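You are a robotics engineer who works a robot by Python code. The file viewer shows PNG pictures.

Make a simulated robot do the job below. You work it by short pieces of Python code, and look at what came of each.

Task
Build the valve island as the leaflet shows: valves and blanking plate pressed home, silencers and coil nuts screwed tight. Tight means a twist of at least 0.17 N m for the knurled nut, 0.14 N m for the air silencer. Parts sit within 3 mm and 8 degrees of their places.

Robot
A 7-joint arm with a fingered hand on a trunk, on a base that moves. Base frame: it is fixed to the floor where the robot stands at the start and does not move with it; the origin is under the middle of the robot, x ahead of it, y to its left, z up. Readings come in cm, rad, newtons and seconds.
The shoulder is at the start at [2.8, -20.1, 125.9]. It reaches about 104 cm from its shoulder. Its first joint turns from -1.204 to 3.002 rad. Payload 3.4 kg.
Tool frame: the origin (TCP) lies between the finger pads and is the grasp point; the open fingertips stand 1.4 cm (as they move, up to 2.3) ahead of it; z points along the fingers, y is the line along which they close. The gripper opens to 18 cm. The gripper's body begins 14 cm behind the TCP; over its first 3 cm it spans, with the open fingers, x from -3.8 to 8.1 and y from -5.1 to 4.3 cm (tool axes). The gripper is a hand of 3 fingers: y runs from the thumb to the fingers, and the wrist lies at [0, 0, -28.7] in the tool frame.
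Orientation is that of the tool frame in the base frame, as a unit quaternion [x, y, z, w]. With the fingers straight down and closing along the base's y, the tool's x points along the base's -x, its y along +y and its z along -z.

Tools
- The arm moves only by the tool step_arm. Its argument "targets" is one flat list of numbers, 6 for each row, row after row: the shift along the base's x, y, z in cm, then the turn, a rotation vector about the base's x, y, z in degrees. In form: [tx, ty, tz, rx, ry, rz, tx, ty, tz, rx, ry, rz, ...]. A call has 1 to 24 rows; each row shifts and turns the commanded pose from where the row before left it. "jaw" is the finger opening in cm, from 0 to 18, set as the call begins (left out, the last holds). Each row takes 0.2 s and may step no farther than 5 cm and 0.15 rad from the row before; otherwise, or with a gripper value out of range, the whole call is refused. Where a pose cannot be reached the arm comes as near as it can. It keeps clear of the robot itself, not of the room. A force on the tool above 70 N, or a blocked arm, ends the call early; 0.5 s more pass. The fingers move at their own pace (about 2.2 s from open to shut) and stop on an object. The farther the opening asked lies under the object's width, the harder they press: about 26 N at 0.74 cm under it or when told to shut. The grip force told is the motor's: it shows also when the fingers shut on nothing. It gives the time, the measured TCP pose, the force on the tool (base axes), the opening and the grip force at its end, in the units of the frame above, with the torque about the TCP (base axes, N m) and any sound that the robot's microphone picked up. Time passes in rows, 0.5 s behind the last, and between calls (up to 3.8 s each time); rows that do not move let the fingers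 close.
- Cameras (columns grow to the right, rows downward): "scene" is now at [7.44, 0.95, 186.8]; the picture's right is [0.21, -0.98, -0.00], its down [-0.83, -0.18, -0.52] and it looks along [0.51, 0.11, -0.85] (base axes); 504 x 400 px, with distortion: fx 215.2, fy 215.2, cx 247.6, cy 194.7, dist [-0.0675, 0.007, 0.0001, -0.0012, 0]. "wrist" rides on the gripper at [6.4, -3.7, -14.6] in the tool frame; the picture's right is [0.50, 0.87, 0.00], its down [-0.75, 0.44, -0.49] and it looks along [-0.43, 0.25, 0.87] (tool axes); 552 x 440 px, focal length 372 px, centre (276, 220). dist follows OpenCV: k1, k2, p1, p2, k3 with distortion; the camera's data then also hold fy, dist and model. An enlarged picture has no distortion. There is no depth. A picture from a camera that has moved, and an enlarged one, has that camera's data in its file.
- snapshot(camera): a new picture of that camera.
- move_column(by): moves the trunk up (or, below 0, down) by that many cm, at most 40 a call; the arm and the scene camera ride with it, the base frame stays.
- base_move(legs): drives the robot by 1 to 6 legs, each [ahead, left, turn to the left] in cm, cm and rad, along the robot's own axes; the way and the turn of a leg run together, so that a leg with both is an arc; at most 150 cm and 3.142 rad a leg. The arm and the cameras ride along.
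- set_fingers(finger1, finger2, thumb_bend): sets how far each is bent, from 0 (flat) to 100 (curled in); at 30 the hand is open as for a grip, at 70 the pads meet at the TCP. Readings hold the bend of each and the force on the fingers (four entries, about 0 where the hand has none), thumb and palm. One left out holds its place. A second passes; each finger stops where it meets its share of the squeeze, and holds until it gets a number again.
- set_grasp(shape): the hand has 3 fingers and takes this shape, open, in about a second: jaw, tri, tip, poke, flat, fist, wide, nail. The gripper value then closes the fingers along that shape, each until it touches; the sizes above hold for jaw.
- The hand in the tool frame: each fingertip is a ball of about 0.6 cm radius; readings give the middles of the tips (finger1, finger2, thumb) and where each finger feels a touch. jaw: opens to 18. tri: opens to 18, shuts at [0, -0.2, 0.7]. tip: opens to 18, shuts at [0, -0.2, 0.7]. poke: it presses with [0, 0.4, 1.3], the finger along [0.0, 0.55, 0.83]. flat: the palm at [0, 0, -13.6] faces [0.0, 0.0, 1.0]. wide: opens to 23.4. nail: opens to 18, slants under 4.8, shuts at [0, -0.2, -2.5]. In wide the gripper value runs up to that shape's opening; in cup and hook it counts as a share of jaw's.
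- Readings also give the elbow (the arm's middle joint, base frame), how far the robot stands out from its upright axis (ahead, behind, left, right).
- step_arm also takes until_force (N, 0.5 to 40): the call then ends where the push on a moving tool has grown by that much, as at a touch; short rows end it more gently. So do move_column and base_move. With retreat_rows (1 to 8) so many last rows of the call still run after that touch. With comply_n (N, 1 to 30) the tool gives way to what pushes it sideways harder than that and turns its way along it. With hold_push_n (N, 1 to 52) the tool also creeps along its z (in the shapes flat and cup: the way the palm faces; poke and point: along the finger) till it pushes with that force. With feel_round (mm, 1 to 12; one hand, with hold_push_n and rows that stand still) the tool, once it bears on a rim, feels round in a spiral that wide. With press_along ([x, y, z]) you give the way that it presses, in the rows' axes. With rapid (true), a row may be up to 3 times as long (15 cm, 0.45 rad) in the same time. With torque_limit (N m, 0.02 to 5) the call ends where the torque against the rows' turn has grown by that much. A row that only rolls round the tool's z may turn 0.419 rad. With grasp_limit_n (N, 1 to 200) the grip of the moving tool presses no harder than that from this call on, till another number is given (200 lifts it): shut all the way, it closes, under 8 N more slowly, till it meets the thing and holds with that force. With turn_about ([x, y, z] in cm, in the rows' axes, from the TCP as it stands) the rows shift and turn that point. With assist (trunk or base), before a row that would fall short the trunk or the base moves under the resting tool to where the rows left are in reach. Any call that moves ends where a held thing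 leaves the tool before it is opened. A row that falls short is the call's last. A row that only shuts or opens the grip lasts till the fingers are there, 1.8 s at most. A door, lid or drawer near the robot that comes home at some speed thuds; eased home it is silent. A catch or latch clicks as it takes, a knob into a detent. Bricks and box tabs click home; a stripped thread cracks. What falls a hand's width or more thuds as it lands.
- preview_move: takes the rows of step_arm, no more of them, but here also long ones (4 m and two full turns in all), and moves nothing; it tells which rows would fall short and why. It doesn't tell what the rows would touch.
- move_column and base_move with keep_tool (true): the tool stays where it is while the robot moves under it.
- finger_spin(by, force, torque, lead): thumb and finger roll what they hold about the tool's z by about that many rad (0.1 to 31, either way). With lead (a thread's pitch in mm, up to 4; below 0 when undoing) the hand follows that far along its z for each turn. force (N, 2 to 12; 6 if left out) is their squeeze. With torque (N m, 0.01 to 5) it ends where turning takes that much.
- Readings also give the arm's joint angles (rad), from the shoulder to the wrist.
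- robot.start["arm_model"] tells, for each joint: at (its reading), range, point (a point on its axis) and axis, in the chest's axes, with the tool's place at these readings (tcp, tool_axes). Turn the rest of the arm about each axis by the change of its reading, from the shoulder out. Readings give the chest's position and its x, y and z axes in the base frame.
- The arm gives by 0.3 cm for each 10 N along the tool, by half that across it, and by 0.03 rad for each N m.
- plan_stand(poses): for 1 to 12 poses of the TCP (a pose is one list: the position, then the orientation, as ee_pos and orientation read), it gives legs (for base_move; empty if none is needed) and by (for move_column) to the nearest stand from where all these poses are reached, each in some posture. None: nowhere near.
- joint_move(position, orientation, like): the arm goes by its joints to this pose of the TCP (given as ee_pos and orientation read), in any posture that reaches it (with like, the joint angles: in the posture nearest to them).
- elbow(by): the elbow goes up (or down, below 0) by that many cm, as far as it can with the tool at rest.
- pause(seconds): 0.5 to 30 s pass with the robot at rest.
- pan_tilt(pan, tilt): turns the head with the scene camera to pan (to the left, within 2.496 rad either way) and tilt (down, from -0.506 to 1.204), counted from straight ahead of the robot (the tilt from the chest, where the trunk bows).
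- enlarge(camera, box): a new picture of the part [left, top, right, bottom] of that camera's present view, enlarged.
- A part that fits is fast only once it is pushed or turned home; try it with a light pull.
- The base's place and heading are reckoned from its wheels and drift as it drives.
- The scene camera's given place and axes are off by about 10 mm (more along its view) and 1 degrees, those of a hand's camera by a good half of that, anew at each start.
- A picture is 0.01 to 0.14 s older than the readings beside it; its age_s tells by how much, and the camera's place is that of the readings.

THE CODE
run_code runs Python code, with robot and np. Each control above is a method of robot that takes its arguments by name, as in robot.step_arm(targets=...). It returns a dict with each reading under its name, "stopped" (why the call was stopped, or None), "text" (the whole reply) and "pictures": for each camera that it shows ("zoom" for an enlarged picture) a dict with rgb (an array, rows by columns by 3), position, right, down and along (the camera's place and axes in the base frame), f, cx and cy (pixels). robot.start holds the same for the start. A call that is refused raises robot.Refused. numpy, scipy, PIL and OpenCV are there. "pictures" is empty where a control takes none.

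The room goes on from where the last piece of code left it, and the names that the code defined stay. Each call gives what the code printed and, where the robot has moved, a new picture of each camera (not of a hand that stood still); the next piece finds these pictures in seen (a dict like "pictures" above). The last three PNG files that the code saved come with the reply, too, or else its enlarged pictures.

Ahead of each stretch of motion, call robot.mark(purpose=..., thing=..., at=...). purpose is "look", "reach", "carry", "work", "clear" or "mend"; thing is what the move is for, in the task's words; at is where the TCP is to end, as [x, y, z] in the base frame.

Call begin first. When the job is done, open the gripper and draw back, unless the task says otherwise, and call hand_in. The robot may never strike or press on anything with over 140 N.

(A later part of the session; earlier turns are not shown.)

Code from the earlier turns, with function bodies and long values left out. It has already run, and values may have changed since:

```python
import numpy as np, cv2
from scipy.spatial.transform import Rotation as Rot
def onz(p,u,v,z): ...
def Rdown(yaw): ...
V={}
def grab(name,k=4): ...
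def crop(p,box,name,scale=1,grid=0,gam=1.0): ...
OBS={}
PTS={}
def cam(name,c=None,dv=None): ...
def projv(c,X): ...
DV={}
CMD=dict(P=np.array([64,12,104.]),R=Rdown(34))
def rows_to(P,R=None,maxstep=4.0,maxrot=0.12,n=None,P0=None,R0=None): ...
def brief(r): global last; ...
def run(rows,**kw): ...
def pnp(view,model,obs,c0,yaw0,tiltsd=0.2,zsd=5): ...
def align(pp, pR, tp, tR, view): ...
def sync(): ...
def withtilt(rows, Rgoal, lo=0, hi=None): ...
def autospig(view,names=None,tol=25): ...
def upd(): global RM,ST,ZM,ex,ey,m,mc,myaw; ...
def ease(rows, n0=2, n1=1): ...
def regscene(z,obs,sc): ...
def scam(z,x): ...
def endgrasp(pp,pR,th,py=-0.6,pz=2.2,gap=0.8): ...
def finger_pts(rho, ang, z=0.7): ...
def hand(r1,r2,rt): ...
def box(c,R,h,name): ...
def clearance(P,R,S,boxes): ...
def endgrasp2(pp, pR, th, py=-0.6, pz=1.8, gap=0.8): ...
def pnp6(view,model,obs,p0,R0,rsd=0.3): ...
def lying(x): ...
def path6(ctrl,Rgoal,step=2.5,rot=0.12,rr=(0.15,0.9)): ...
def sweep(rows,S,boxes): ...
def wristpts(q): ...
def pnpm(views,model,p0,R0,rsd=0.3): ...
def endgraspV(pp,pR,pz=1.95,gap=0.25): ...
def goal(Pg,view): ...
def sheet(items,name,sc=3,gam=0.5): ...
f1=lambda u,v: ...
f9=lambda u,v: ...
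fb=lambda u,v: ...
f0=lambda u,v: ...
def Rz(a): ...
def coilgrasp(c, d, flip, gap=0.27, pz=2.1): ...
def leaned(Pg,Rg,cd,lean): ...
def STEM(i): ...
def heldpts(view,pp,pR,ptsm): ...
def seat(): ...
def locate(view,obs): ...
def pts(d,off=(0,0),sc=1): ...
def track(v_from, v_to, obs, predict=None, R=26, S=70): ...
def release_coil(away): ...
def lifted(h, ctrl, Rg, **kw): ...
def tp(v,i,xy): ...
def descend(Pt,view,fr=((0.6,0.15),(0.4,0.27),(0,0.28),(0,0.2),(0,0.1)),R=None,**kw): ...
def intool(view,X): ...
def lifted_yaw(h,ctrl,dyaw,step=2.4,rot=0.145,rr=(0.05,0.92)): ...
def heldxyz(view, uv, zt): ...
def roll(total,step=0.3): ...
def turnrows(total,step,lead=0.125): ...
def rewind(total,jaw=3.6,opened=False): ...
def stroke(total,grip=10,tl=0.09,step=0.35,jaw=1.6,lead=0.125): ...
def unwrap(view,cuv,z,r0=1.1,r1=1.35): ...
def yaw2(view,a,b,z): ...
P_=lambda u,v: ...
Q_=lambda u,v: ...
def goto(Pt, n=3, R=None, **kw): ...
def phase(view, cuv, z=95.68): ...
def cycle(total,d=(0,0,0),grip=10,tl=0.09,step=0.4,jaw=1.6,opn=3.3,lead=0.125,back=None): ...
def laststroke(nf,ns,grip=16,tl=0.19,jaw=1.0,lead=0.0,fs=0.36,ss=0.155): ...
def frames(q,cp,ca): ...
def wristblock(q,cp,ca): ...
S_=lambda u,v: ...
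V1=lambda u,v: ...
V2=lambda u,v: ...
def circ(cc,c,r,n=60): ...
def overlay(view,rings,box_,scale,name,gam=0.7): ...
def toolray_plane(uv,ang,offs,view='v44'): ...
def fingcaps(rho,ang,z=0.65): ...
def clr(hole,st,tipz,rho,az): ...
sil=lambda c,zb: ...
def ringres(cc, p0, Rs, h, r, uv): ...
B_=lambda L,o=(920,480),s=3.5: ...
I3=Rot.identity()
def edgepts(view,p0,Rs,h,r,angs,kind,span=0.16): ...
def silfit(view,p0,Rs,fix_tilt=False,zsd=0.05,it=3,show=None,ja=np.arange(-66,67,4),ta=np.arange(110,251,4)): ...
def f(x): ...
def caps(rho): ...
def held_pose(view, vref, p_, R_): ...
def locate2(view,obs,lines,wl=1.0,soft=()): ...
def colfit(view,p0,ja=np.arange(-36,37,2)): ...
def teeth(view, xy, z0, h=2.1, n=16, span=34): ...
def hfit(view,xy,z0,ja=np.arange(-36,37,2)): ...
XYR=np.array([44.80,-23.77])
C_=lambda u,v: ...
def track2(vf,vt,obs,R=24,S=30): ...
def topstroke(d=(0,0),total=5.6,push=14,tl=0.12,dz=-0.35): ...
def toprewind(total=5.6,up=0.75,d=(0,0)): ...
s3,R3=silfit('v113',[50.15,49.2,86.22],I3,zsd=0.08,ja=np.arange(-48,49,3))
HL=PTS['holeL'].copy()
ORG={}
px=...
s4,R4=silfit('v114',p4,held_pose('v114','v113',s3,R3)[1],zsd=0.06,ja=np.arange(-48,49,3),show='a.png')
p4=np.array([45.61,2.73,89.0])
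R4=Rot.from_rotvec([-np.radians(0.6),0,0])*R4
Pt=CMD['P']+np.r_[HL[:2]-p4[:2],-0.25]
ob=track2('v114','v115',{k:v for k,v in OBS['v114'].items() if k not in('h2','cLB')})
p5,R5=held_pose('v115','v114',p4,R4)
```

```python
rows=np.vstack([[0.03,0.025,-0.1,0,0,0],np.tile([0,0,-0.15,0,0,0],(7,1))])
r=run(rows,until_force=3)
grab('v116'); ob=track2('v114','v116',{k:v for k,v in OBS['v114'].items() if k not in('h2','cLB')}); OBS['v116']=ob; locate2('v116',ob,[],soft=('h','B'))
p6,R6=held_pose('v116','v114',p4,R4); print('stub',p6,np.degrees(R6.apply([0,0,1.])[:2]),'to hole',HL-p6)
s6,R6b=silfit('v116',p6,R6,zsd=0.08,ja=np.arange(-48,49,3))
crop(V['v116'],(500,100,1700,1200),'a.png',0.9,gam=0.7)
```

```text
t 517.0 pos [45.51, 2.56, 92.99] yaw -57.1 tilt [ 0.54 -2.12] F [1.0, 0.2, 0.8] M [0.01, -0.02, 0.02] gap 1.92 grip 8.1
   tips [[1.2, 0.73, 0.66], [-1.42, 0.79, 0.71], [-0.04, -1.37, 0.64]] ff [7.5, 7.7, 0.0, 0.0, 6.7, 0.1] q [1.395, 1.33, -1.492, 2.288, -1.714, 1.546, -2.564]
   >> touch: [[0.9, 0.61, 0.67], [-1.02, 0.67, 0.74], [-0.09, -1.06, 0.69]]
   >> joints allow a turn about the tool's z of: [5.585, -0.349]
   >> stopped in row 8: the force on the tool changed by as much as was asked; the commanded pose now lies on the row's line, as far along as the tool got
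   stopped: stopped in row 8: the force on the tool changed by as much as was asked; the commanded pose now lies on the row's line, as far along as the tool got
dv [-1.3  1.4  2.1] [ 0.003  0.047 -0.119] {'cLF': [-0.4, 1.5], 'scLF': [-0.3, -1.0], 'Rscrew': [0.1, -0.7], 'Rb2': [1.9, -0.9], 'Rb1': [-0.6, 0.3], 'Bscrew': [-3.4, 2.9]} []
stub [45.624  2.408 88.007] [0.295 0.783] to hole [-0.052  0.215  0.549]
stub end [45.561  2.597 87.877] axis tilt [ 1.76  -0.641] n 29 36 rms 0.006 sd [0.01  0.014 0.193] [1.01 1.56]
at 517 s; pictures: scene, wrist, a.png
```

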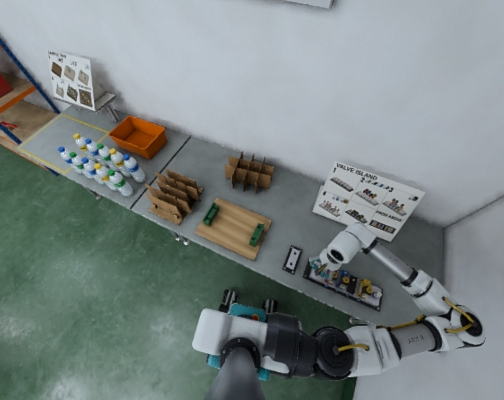

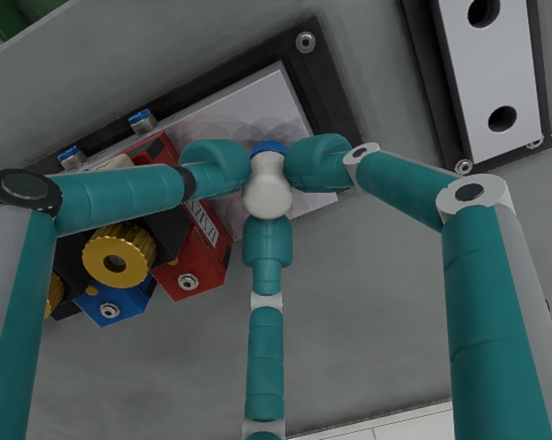

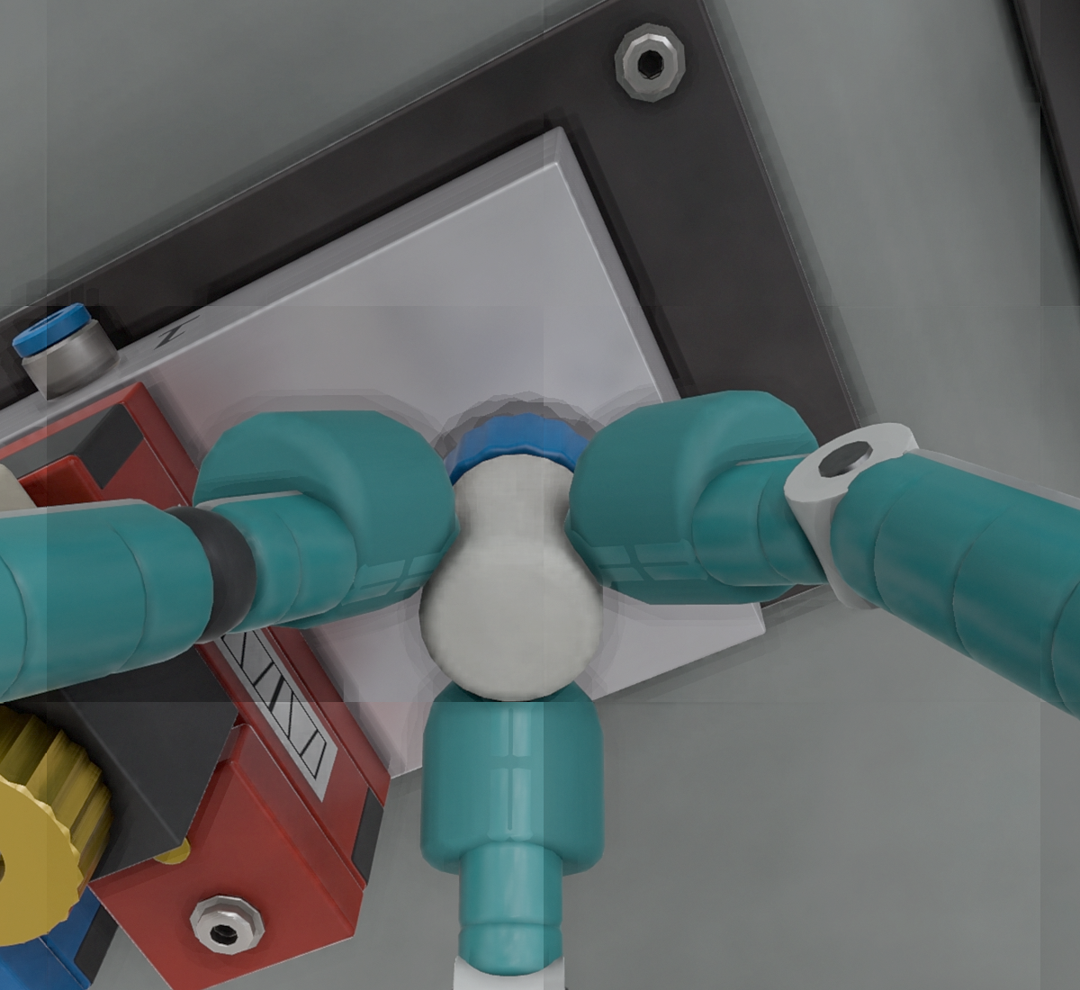

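```python
sync()
robot.mark(purpose='work',thing='air silencer',at=[45.55,2.62,92.9])
rows=[[0,0.04,0,0,0,0]]*2+[[0,0,0,0,0,-9.0]]*4
r=run(rows,hold_push_n=4,torque_limit=0.1,turn_about=[0.05,0.0,0.0])
grab('v117'); crop(V['v117'],(300,100,1700,1300),'a.png',0.8,gam=0.7)
s7,R7=silfit('v117',[45.57,2.62,88.1],I3,ja=np.arange(-48,49,3),zsd=0.1); print(teeth('v117',s7[:2],s7[2]))
```

```text
t 518.9 pos [45.54, 2.61, 92.94] yaw -92.7 tilt [-0.62 -2.01] F [1.4, -0.8, 2.5] M [0.01, 0.02, 0.03] gap 1.9 grip 8.7
   tips [[1.37, 0.7, 0.69], [-1.22, 0.76, 0.69], [-0.04, -1.37, 0.64]] ff [8.7, 9.1, 0.1, 0.0, 7.1, 0.0] q [1.36, 1.319, -1.456, 2.267, -1.698, 1.562, -1.953]
   >> touch: [[0.92, 0.5, 0.74], [-0.95, 0.72, 0.66], [-0.03, -1.02, 0.63]]
   >> joints allow a turn about the tool's z of: [4.887, -1.047]
   stopped: None
stub end [45.489  2.641 88.073] axis tilt [ 0.483 -0.919] n 28 29 rms 0.003 sd [0.011 0.009 0.103] [0.89 0.41]
(10.2, 2.1)
at 519 s; pictures: scene, wrist, a.png
```

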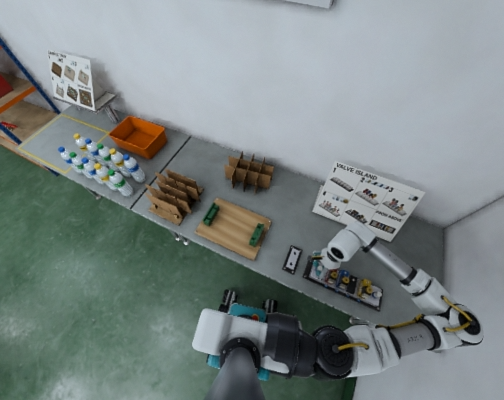

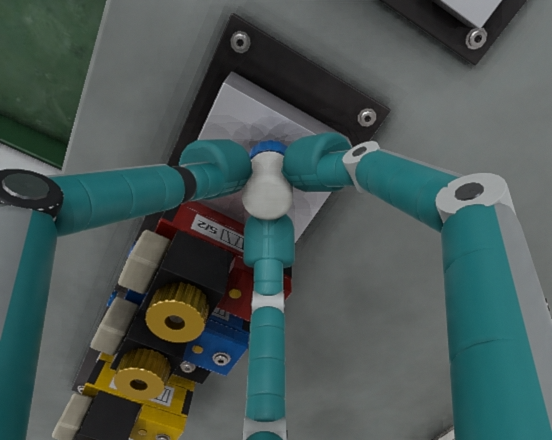

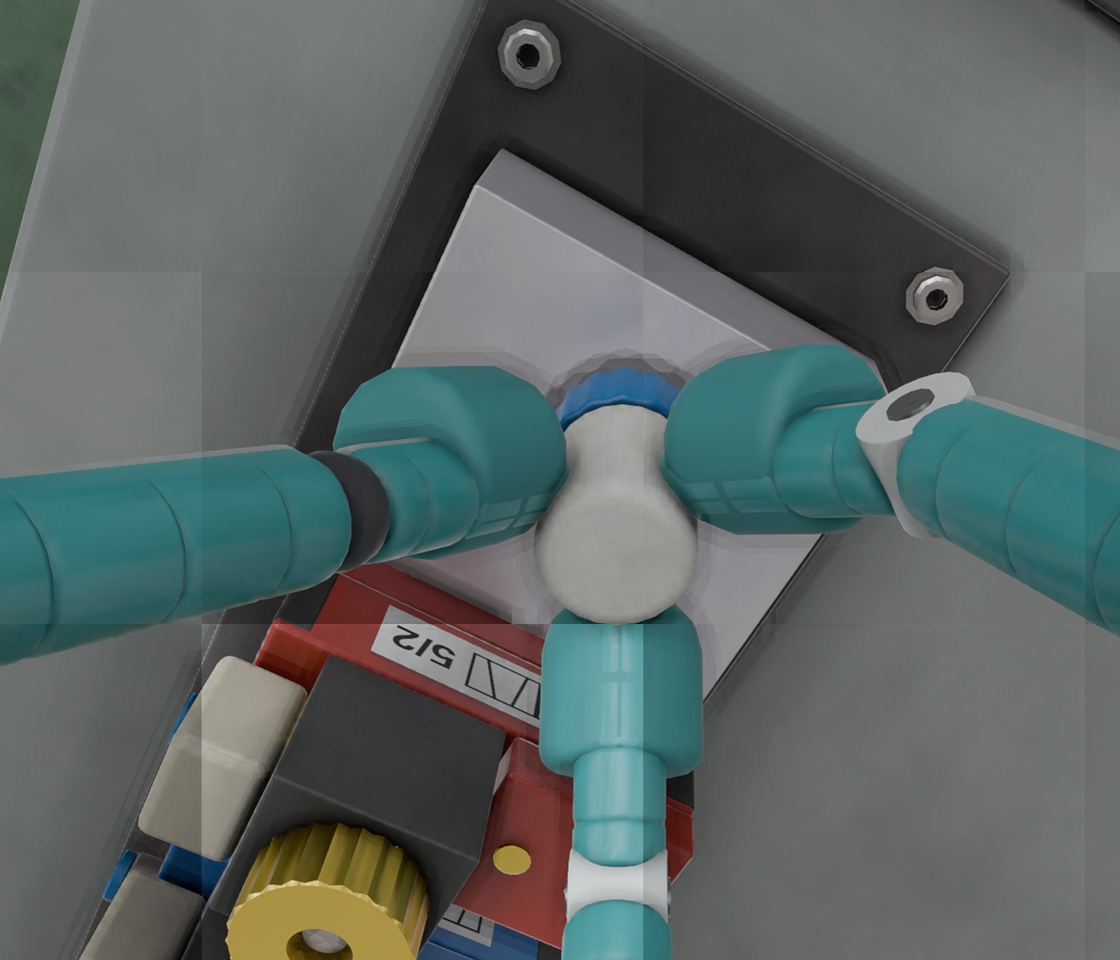

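```python
sync()
robot.mark(purpose='reach',thing='air silencer',at=[45.55,2.65,94.7])
rows=np.vstack([np.zeros((1,6)),rows_to([45.50,2.68,94.8],Rdown(-76),n=3)])
r=run(rows,jaw=2.9)
grab('v118'); s8,R8=silfit('v118',s7,R7,zsd=0.15,fix_tilt=False); off=s8[:2]+R8.apply([0,0,3])[:2]-V['v118']['P'][:2]; print('off',off)
if not r['stopped']:
    d=np.clip((off+[0,0.04])*0.75,-0.2,0.2)
    rows=rows_to(CMD['P']+np.r_[d,0],Rdown(-44),n=4)
    r=run(np.vstack([rows,np.zeros((1,6))]),jaw=0.3)
    grab('v119'); crop(V['v119'],(300,100,1900,1300),'a.png',0.8,gam=0.7); x=colfit('v119',[45.57,2.62,88.1]); print(teeth('v119',x,88.1))
    cc=cam('v119')
    for k in ('cLF','cLB','scLF','Rscrew','Rb2','Rb1','Bscrew','Bb1','h2'): print(k,np.round((projv(cc,PTS[k])[0]-[300,100])*0.8,0))
print([ (az,float(round(clr(HL,1,93.05,0.6,az),2))) for az in range(-130,-70,6)])
```

```text
t 520.9 pos [45.49, 2.81, 94.61] yaw -75.9 tilt [-0.07 -0.09] F [0.0, -0.7, -1.1] M [0.02, 0.02, 0.0] gap 2.91 grip 0.0
   tips [[1.87, 1.05, 0.64], [-1.77, 1.11, 0.67], [0.0, -2.09, 0.71]] ff [0.0, 0.0, 0.0, 0.0, 0.0, 0.0] q [1.374, 1.358, -1.422, 2.283, -1.655, 1.557, -2.271]
   >> joints allow a turn about the tool's z of: [5.236, -0.698]
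stub end [45.699  2.505 88.258] axis tilt [-0.857  1.717] n 34 27 rms 0.0037 sd [0.007 0.008 0.116] [0.59 0.53]
off [ 0.164 -0.215]
t 522.4 pos [45.59, 2.7, 94.69] yaw -44.0 tilt [-0.26 -0.02] F [-0.7, -0.4, 1.3] M [0.02, 0.02, -0.01] gap 0.02 grip 9.7
   tips [[0.49, 0.39, 0.83], [-0.43, 0.38, 0.78], [-0.02, -0.39, 0.76]] ff [0.0, 0.0, 0.0, 0.0, 0.1, 0.1] q [1.358, 1.356, -1.405, 2.276, -1.653, 1.559, -2.834]
   >> joints allow a turn about the tool's z of: [5.76, 0.0]
axis [45.567  2.607] minus TCP [-0.023 -0.093] n 37 rms 0.0026
(19.6, 1.3)
cLF [699. 146.]
cLB [778. 559.]
scLF [774.  90.]
Rscrew [303. 713.]
Rb2 [412. 734.]
Rb1 [246. 765.]
Bscrew [ 20. 766.]
Bb1 [-23. 814.]
h2 [1252.  425.]
[(-130, 1.11), (-124, 0.83), (-118, 0.6), (-112, 0.44), (-106, 0.36), (-100, 0.37), (-94, 0.47), (-88, 0.65), (-82, 0.86), (-76, 1.0)]
at 522 s; pictures: scene, wrist, a.png
```

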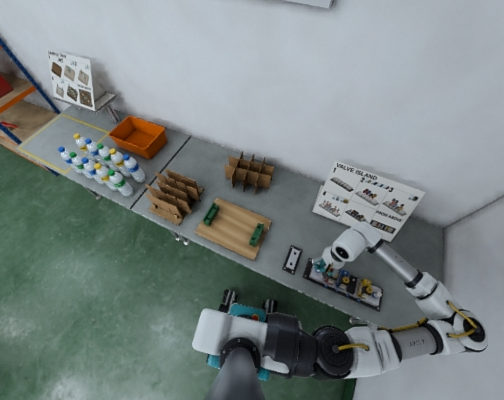

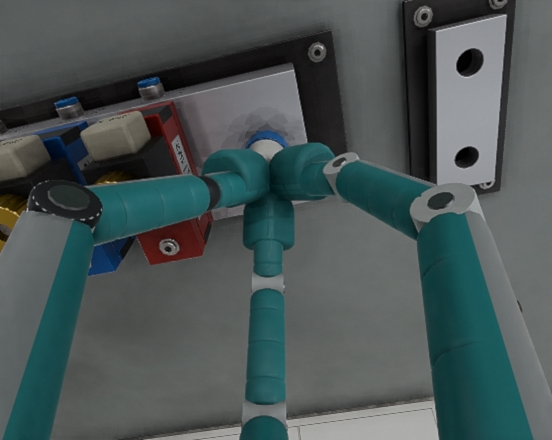

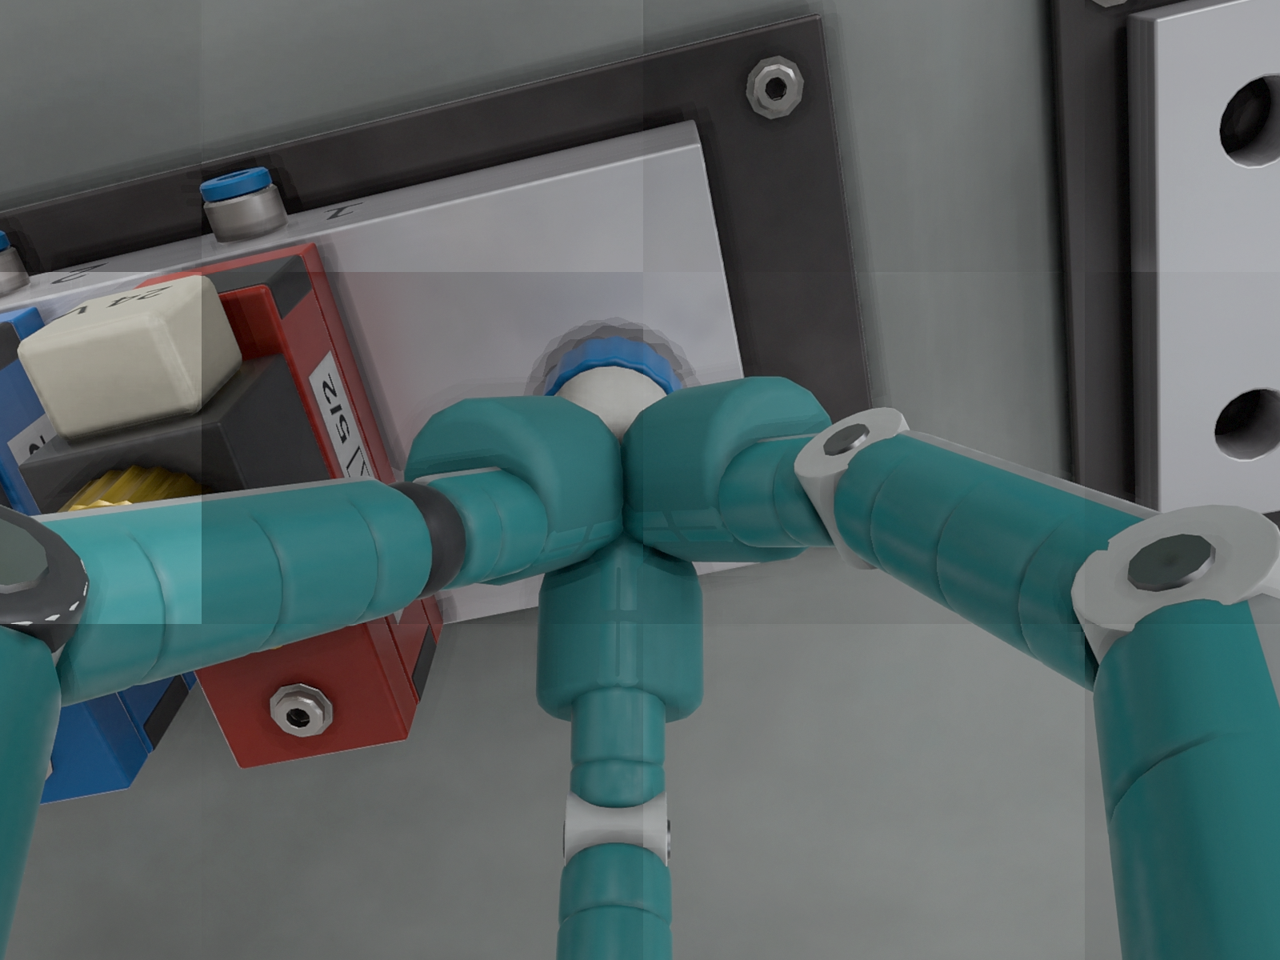

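```python
Q_=lambda u,v:(300+u/0.8,100+v/0.8)
ob={'cLF':Q_(701,143),'scLF':Q_(775,88),'Rscrew':Q_(298,715),'Rb2':Q_(408,739),'Rb1':Q_(242,769),'h2':Q_(1253,425)}
OBS['v119']=ob; locate2('v119',ob,[],soft=('h',)); XYL=HL[:2].copy(); hfit('v119',XYL,88.1)
robot.mark(purpose='work',thing='air silencer',at=[45.57,2.65,94.1])
rows=np.vstack([np.tile([0.0,-0.01,-0.1,0,0,0],(3,1)),np.zeros((2,6)),turnrows(5.6,0.3,lead=0)])
r=run(rows,hold_push_n=12,torque_limit=0.12)
grab('v120'); colfit('v120',[45.57,2.62,88.0])
if not r['stopped']:
    r=toprewind()
    grab('v121'); OBS['v121']=track2('v119','v121',OBS['v119']); locate2('v121',OBS['v121'],[],soft=('h',)); hfit('v121',XYL,88.0)
    crop(V['v121'],(300,100,1900,1300),'a.png',0.8,gam=0.7)
```

```text
dv [1.2 0.5 1.8] [ 0.062 -0.016 -0.187] {'cLF': [-2.1, 1.5], 'scLF': [0.6, -0.7], 'Rscrew': [0.8, 1.4], 'Rb2': [1.6, -1.8], 'Rb1': [-1.1, -1.0], 'h2': [3.2, 2.3]} []
v119 stub z 88.106 side 0.008 true TCP [45.65  2.68 94.5 ] teeth (19.6, 1.2)
t 527.9 pos [45.64, 2.66, 94.54] yaw -4.8 tilt [ 0.34 -0.13] F [1.8, -0.5, 10.8] M [0.01, 0.03, 0.04] gap 0.02 grip 8.5
   tips [[0.48, 0.34, 0.72], [-0.38, 0.36, 0.72], [-0.02, -0.34, 0.65]] ff [0.0, 0.1, 0.0, 0.0, 0.0, 0.0] q [1.108, 1.344, -1.133, 2.281, -1.688, 1.611, 2.758]
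   >> joints allow a turn about the tool's z of: [0.175, -5.76]
   stopped: None
axis [45.626  2.599] minus TCP [-0.014 -0.061] n 37 rms 0.0024
t 531.6 pos [45.64, 2.71, 94.74] yaw -44.2 tilt [0.09 0.21] F [0.6, 0.6, -0.3] M [0.01, -0.01, 0.02] gap 0.02 grip 9.3
   tips [[0.5, 0.43, 0.62], [-0.38, 0.36, 0.72], [-0.02, -0.34, 0.65]] ff [0.0, 0.0, 0.0, 0.0, 0.1, 0.0] q [1.19, 1.351, -1.21, 2.281, -1.665, 1.6, -2.836]
   >> joints allow a turn about the tool's z of: [5.76, 0.0]
dv [ 0.9 -0.2  0.3] [ 0.11  -0.116 -0.197] {'cLF': [-2.0, 1.7], 'scLF': [0.6, -0.6], 'Rscrew': [0.8, 1.2], 'Rb2': [1.2, -1.9], 'Rb1': [-1.1, -0.9], 'h2': [2.5, 3.0]} []
v121 stub z 88.028 side 0.009 true TCP [45.75  2.59 94.54] teeth (8.8, 1.4)
at 532 s; pictures: scene, wrist, a.png
```

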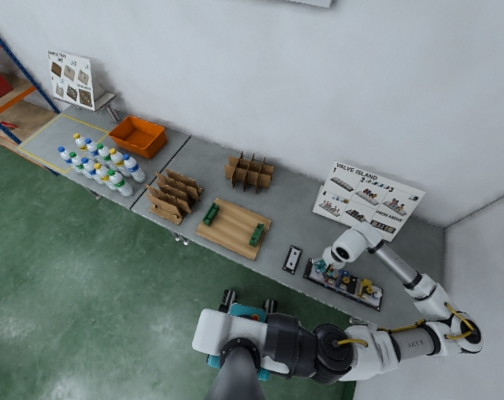

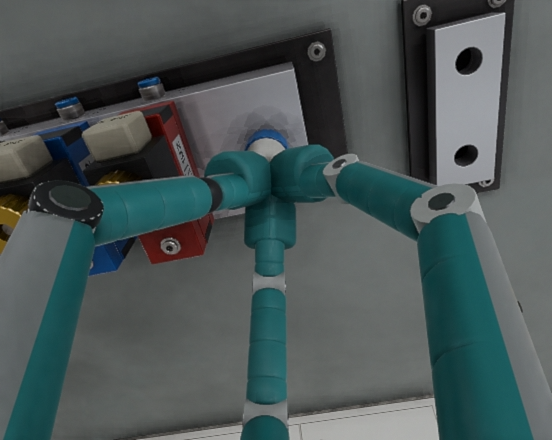

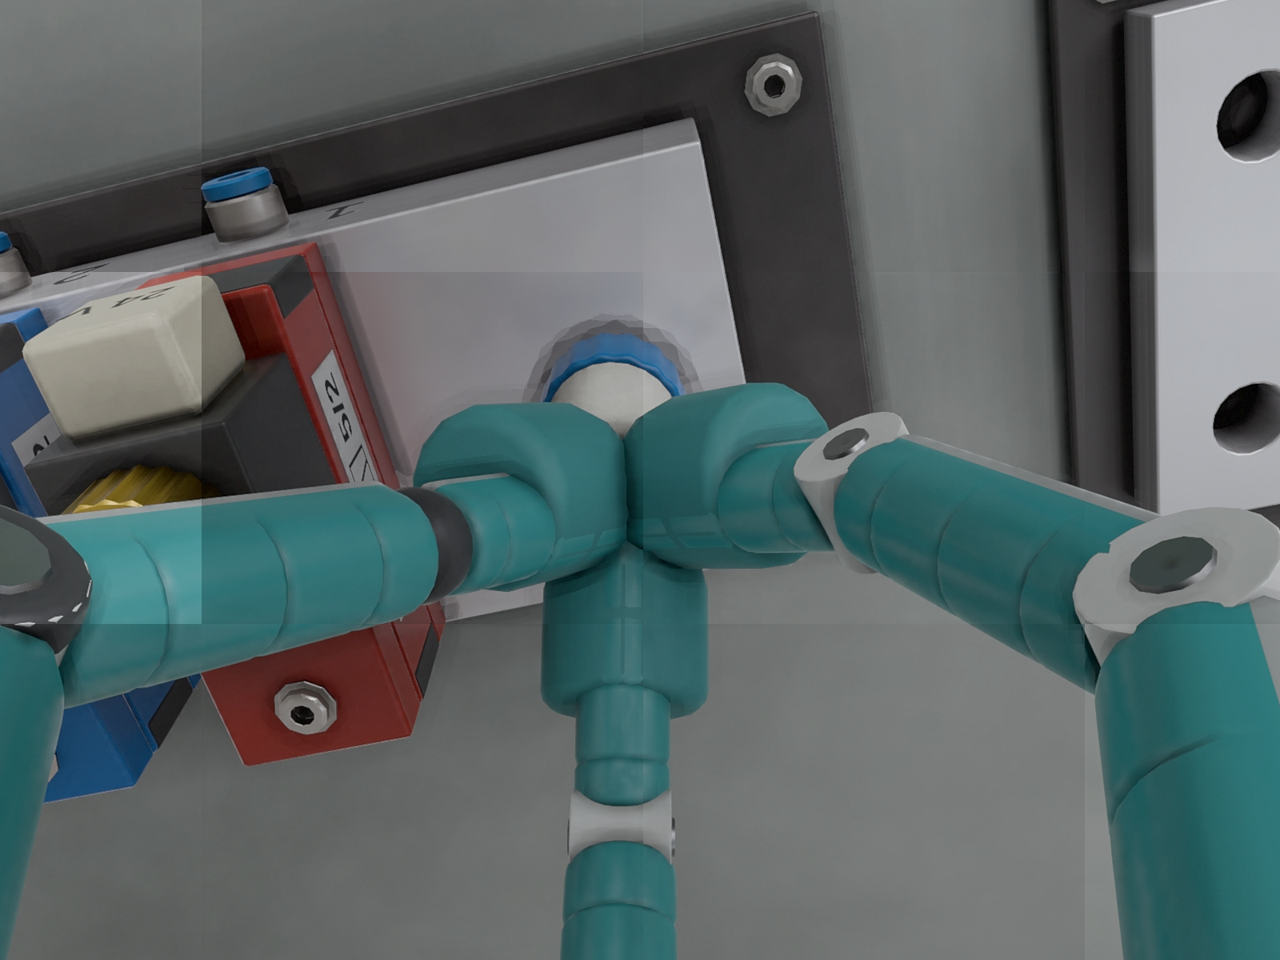

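```python
def nextd(view):
    Pt=V[view]['P']+DV[view][3:]; return np.clip((XYL+[0,0.05]-Pt[:2])*0.6,-0.15,0.15)
prev='v121'; z=88.03
for name in ('v122','v123'):
    d=nextd(prev); print('d',d)
    r=topstroke(d,dz=-0.45)
    if r['stopped']: break
    r=toprewind()
    grab(name); OBS[name]=track2('v119',name,OBS['v119']); locate2(name,OBS[name],[],soft=('h',)); z=hfit(name,XYL,z-0.1); prev=name
    if r['stopped']: break
crop(V[prev],(300,100,1900,1300),'a.png',0.8,gam=0.7); print(last['elbow'])
```

```text
d [-0.107  0.047]
t 536.5 pos [45.47, 2.84, 94.38] yaw -4.9 tilt [ 0.46 -0.02] F [3.7, -1.3, 13.0] M [0.04, -0.03, 0.02] gap 0.02 grip 9.5
   tips [[0.47, 0.28, 0.68], [-0.38, 0.36, 0.72], [-0.02, -0.34, 0.65]] ff [0.0, 0.1, 0.0, 0.1, 0.0, 0.1] q [0.958, 1.325, -0.963, 2.283, -1.702, 1.651, 2.754]
   >> joints allow a turn about the tool's z of: [0.175, -5.76]
   stopped: None
t 540.3 pos [45.33, 2.81, 94.68] yaw -44.0 tilt [-0.04 -0.11] F [0.2, -0.3, 0.5] M [-0.01, 0.01, 0.0] gap 0.02 grip 8.6
   tips [[0.47, 0.28, 0.68], [-0.38, 0.36, 0.72], [-0.02, -0.34, 0.65]] ff [0.0, 0.0, 0.0, 0.0, 0.1, 0.0] q [1.012, 1.33, -1.03, 2.283, -1.695, 1.639, -2.84]
   >> joints allow a turn about the tool's z of: [5.76, 0.0]
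dv [1.4 0.6 2.4] [ 0.07   0.034 -0.039] {'cLF': [-2.1, 1.2], 'scLF': [0.8, -0.9], 'Rscrew': [0.5, 1.5], 'Rb2': [1.7, -1.6], 'Rb1': [-1.0, -0.6], 'h2': [3.8, 3.0]} []
v122 stub z 87.949 side 0.010 true TCP [45.4   2.84 94.64] teeth (19.3, 1.3)
d [ 0.103 -0.103]
t 545.0 pos [45.65, 2.4, 94.35] yaw -4.7 tilt [0.23 0.11] F [0.4, -4.0, 12.7] M [-0.09, -0.04, 0.03] gap 0.02 grip 8.6
   tips [[0.52, 0.2, 0.78], [-0.31, 0.39, 0.64], [-0.02, -0.34, 0.65]] ff [0.0, 0.0, 0.0, 0.0, 0.0, 0.0] q [0.794, 1.297, -0.792, 2.278, -1.73, 1.696, 2.735]
   >> joints allow a turn about the tool's z of: [0.175, -5.585]
   stopped: None
t 548.8 pos [45.59, 2.77, 94.4] yaw -44.2 tilt [0.04 0.11] F [-0.5, 0.6, 0.3] M [-0.01, 0.0, 0.0] gap 0.02 grip 8.7
   tips [[0.55, 0.25, 0.74], [-0.39, 0.46, 0.7], [-0.02, -0.34, 0.65]] ff [0.0, 0.1, 0.0, 0.0, 0.0, 0.0] q [0.885, 1.316, -0.895, 2.281, -1.714, 1.663, -2.852]
   >> joints allow a turn about the tool's z of: [5.76, 0.0]
dv [ 1.  -0.   2.1] [ 0.134 -0.022 -0.198] {'cLF': [-2.1, 1.4], 'scLF': [0.3, -0.5], 'Rscrew': [0.7, 1.5], 'Rb2': [1.7, -1.9], 'Rb1': [-1.0, -1.0], 'h2': [3.7, 3.0]} []
v123 stub z 87.838 side 0.009 true TCP [45.72  2.75 94.2 ] teeth (11.6, 1.6)
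[31.97, -30.03, 120.71]
at 549 s; pictures: scene, wrist, a.png
```

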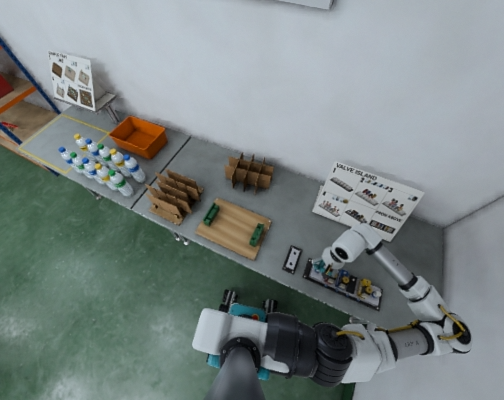

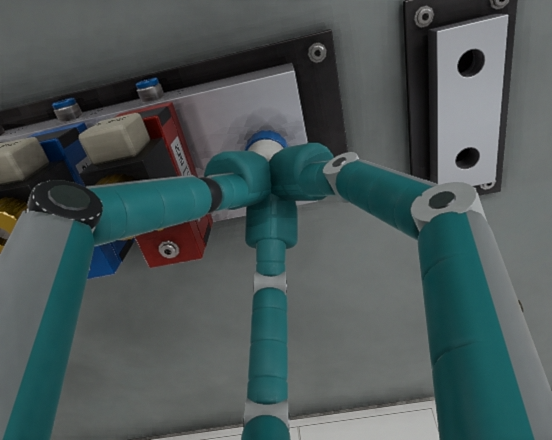

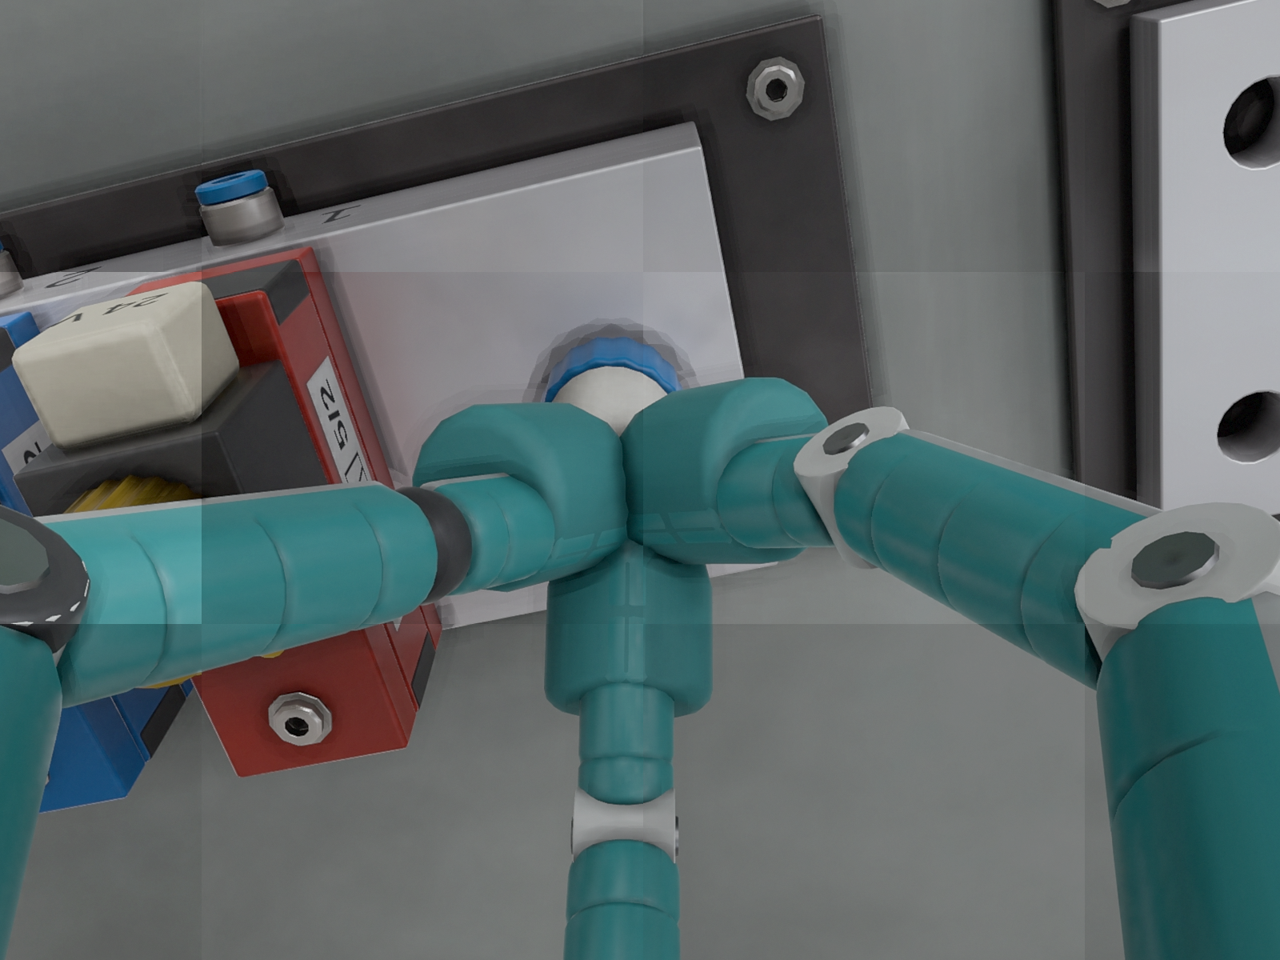

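```python
r=topstroke((-0.04,0.0),dz=-0.45,push=16,tl=0.1)
if not r['stopped'] and r['moment'][2]<0.08:
    r=toprewind(up=0.8)
    name='v124'; grab(name); OBS[name]=track2('v119',name,OBS['v119']); locate2(name,OBS[name],[],soft=('h',)); z=hfit(name,XYL,87.73)
    crop(V[name],(300,100,1900,1300),'a.png',0.8,gam=0.7)
```

```text
t 553.6 pos [45.48, 2.58, 94.14] yaw -5.0 tilt [ 0.33 -0.24] F [-0.6, -3.5, 13.8] M [-0.08, 0.04, 0.03] gap 0.02 grip 8.8
   tips [[0.61, 0.19, 0.63], [-0.29, 0.39, 0.69], [-0.02, -0.34, 0.65]] ff [0.0, 0.0, 0.0, 0.0, 0.1, 0.0] q [0.668, 1.255, -0.651, 2.281, -1.763, 1.752, 2.733]
   >> joints allow a turn about the tool's z of: [0.349, -5.585]
   stopped: None
t 557.4 pos [45.6, 2.75, 94.44] yaw -44.0 tilt [ 0.11 -0.04] F [-0.6, 0.0, 0.6] M [-0.03, 0.01, 0.0] gap 0.02 grip 9.3
   tips [[0.46, 0.33, 0.63], [-0.29, 0.39, 0.69], [-0.02, -0.34, 0.65]] ff [0.0, 0.0, 0.0, 0.0, 0.1, 0.0] q [0.798, 1.297, -0.798, 2.281, -1.728, 1.695, -2.855]
   >> joints allow a turn about the tool's z of: [5.934, 0.0]
dv [1.7 0.3 2.1] [ 0.087  0.088 -0.089] {'cLF': [-1.9, 1.1], 'scLF': [0.5, -0.7], 'Rscrew': [0.6, 1.6], 'Rb2': [1.9, -1.7], 'Rb1': [-1.2, -0.9], 'h2': [4.4, 3.3]} []
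v124 stub z 87.750 side 0.011 true TCP [45.69  2.84 94.35] teeth (7.1, 1.5)
at 557 s; pictures: scene, wrist, a.png
```

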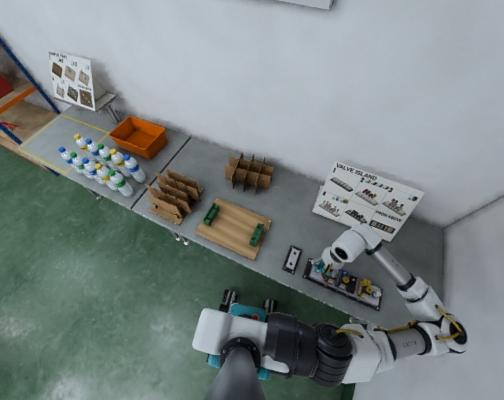

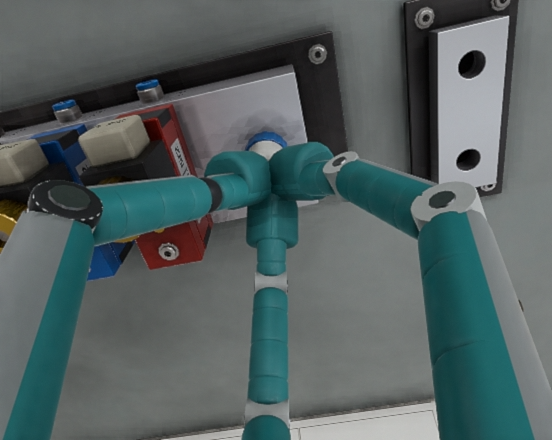

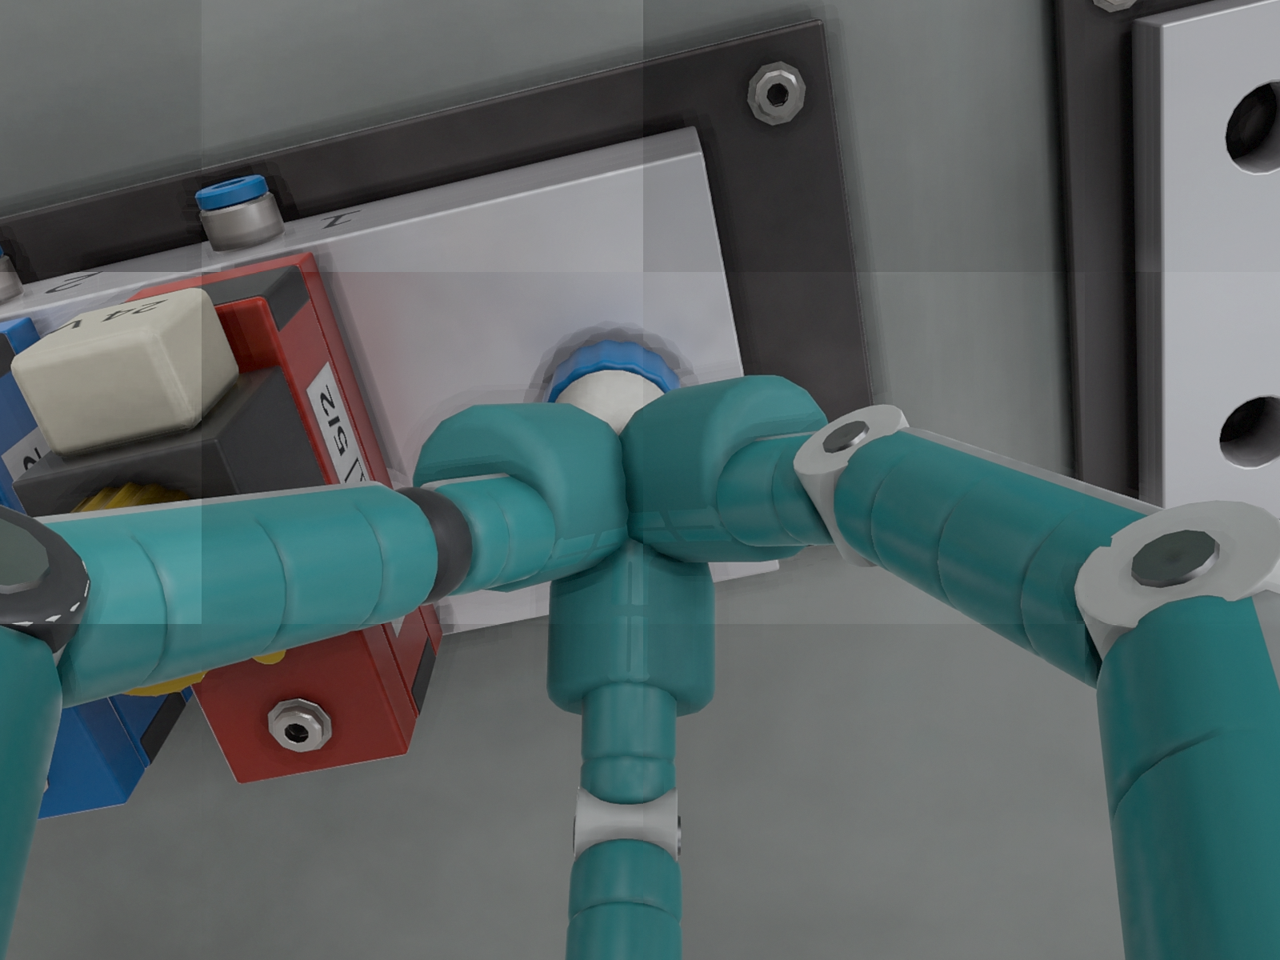

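```python
r=topstroke((-0.03,-0.02),dz=-0.55,push=18,tl=0.07)
grab('v125'); crop(V['v125'],(300,100,1900,1300),'a.png',0.8,gam=0.7); x=colfit('v125',[45.57,2.62,87.65]); print(teeth('v125',x,87.65))
```

```text
t 562.4 pos [45.51, 2.67, 94.02] yaw -4.9 tilt [ 0.22 -0.12] F [1.3, -3.6, 18.2] M [-0.04, 0.01, 0.01] gap 0.02 grip 8.7
   tips [[0.62, 0.19, 0.68], [-0.18, 0.46, 0.65], [-0.02, -0.34, 0.65]] ff [0.0, 0.0, 0.0, 0.0, 0.0, 0.0] q [0.574, 1.216, -0.538, 2.281, -1.785, 1.801, 2.719]
   >> joints allow a turn about the tool's z of: [0.349, -5.585]
   stopped: None
axis [45.58   2.631] minus TCP [ 0.07  -0.039] n 36 rms 0.0024
(15.1, 1.4)
at 562 s; pictures: scene, wrist, a.png
```

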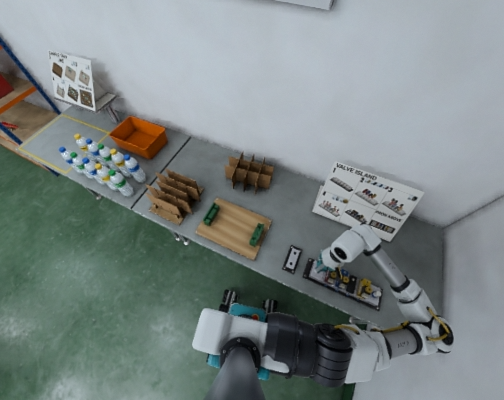

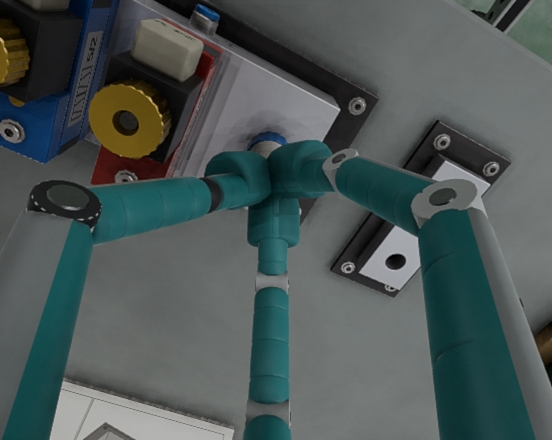

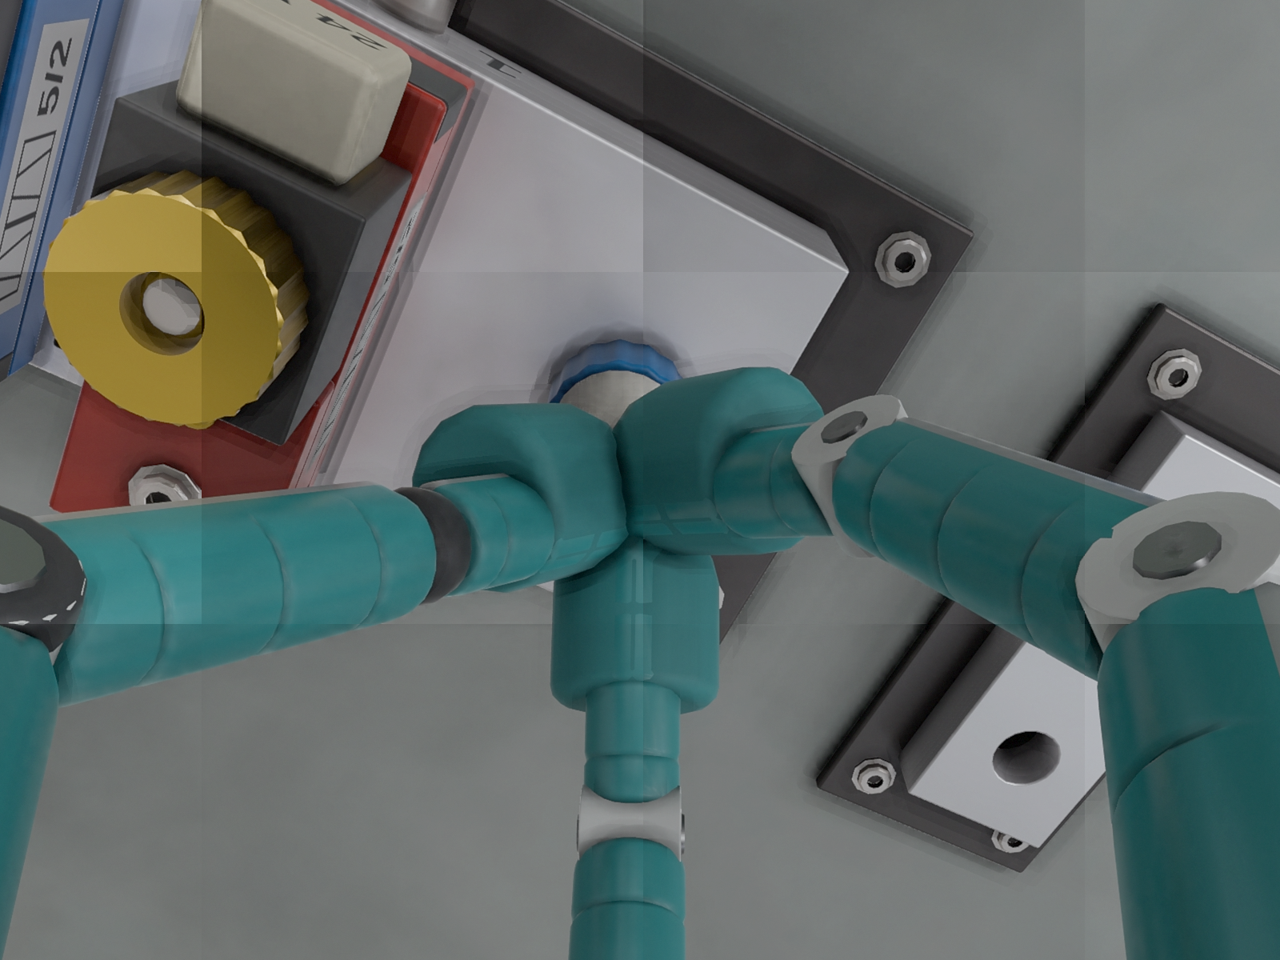

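```python
def autoobs(view,keys):
    cc=cam(view); return {k:tuple(projv(cc,PTS[k])[0]) for k in keys}
# silencer 1: v99 -> v105 -> v107
ob={'scRF':C_(135,312),'cRF':C_(199,323),'Ystem':C_(988,384)}
PTS['t1']=onz(cam('v99'),*C_(663,101),88.55); ob['t1']=C_(663,101)
PTS['t2']=onz(cam('v99'),*C_(1250,493),88.55); 
locate2('v99',{k:ob[k] for k in ('scRF','cRF','Ystem')},[])
for k,uv,z_ in (('t1',C_(663,101),88.55),('t3',C_(773,260),94.55),('t4',C_(1073,130),94.55),('t5',C_(52,273),85.5)):
    PTS[k]=onz(cam('v99'),*uv,z_); ob[k]=uv
OBS['v99']=ob; hfit('v99',XYR,88.0)
for v in ('v101','v103','v105','v107'):
    OBS[v]=track2('v99',v,ob); locate2(v,OBS[v],[]); hfit(v,XYR,87.8)
ob={'scLF':Q_(905,262),'cLF':Q_(849,271),'Rstem':Q_(171,306),'h2':Q_(1026,758)}
locate2('v125',ob,[],soft=('h',))
for k,uv,z_ in (('t6',Q_(472,83),88.55),('t7',Q_(365,220),94.55),('t8',Q_(117,100),94.55),('t9',Q_(973,235),85.5)):
    PTS[k]=onz(cam('v125'),*uv,z_); ob[k]=uv
OBS['v125']=ob; hfit('v125',XYL,87.65)
OBS['v120']=track2('v125','v120',ob); locate2('v120',OBS['v120'],[],soft=('h',)); hfit('v120',XYL,88.0)
crop(V['v125'],(900,420,1250,660),'a.png',3,gam=0.6); crop(V['v107'],(900,420,1250,660),'b.png',3,gam=0.6)
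```

```text
dv [-1.7 -2.3  2.8] [0.115 0.013 0.02 ] {'scRF': [0.1, 0.3], 'cRF': [-0.1, 1.0], 'Ystem': [0.1, -0.6]} []
v99 stub z 88.022 side -0.009 true TCP [ 44.87 -23.79  94.49] teeth (14.1, 1.1)
dv [-3.2 -1.9  3.5] [-0.123 -0.099 -0.026] {'scRF': [0.0, 0.4], 'cRF': [-0.2, 0.8], 'Ystem': [-0.7, -0.9], 't1': [-0.5, 0.0], 't3': [0.4, -0.2], 't4': [0.5, 0.1], 't5': [-0.1, 0.1]} []
v101 stub z 87.907 side -0.010 true TCP [ 44.65 -23.85  94.23] teeth (20.7, 1.0)
dv [-2.4 -2.5  2.7] [ 0.005  0.059 -0.062] {'scRF': [0.0, 0.2], 'cRF': [-0.0, 0.8], 'Ystem': [-0.5, -0.9], 't1': [-0.1, 0.2], 't3': [0.7, -0.0], 't5': [0.0, 0.0]} []
v103 stub z 87.803 side -0.012 true TCP [ 44.7  -23.81  94.08] teeth (5.9, 1.5)
dv [-2.  -1.8  2.3] [-0.008  0.062  0.087] {'scRF': [0.1, 0.4], 'cRF': [-0.4, 0.8], 'Ystem': [-0.5, -0.3], 't1': [-0.7, 0.5], 't3': [0.2, -0.1], 't4': [0.9, -0.5], 't5': [0.2, -0.3]} []
v105 stub z 87.694 side -0.011 true TCP [ 44.93 -23.82  94.13] teeth (21.1, 1.9)
dv [-1.8 -0.1  1.1] [-0.012  0.052  0.115] {'scRF': [-0.1, 0.4], 'cRF': [-0.5, 0.9], 'Ystem': [-0.0, 0.0], 't1': [0.2, -0.2], 't3': [0.5, -0.4], 't5': [-0.1, -0.3]} []
v107 stub z 87.613 side -0.014 true TCP [ 44.87 -23.92  94.15] teeth (16.1, 1.1)
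dv [-0.2 -1.1 -0.8] [-0.    -0.003 -0.094] {'scLF': [-0.1, -1.5], 'cLF': [-0.7, 1.5], 'Rstem': [0.4, -0.4], 'h2': [1.1, 2.3]} []
v125 stub z 87.595 side -0.000 true TCP [45.51  2.67 93.93] teeth (15.0, 1.4)
dv [-1.  -2.7 -0.6] [-0.012  0.042 -0.188] {'scLF': [-0.4, -1.5], 'cLF': [-0.7, 1.5], 'h2': [2.4, 1.7], 't6': [-0.4, 0.5], 't7': [0.4, -0.6], 't8': [0.6, -0.2], 't9': [-0.2, -0.1]} []
v120 stub z 87.985 side 0.004 true TCP [45.63  2.7  94.35] teeth (8.8, 1.8)
at 562 s; pictures: a.png, b.png
```

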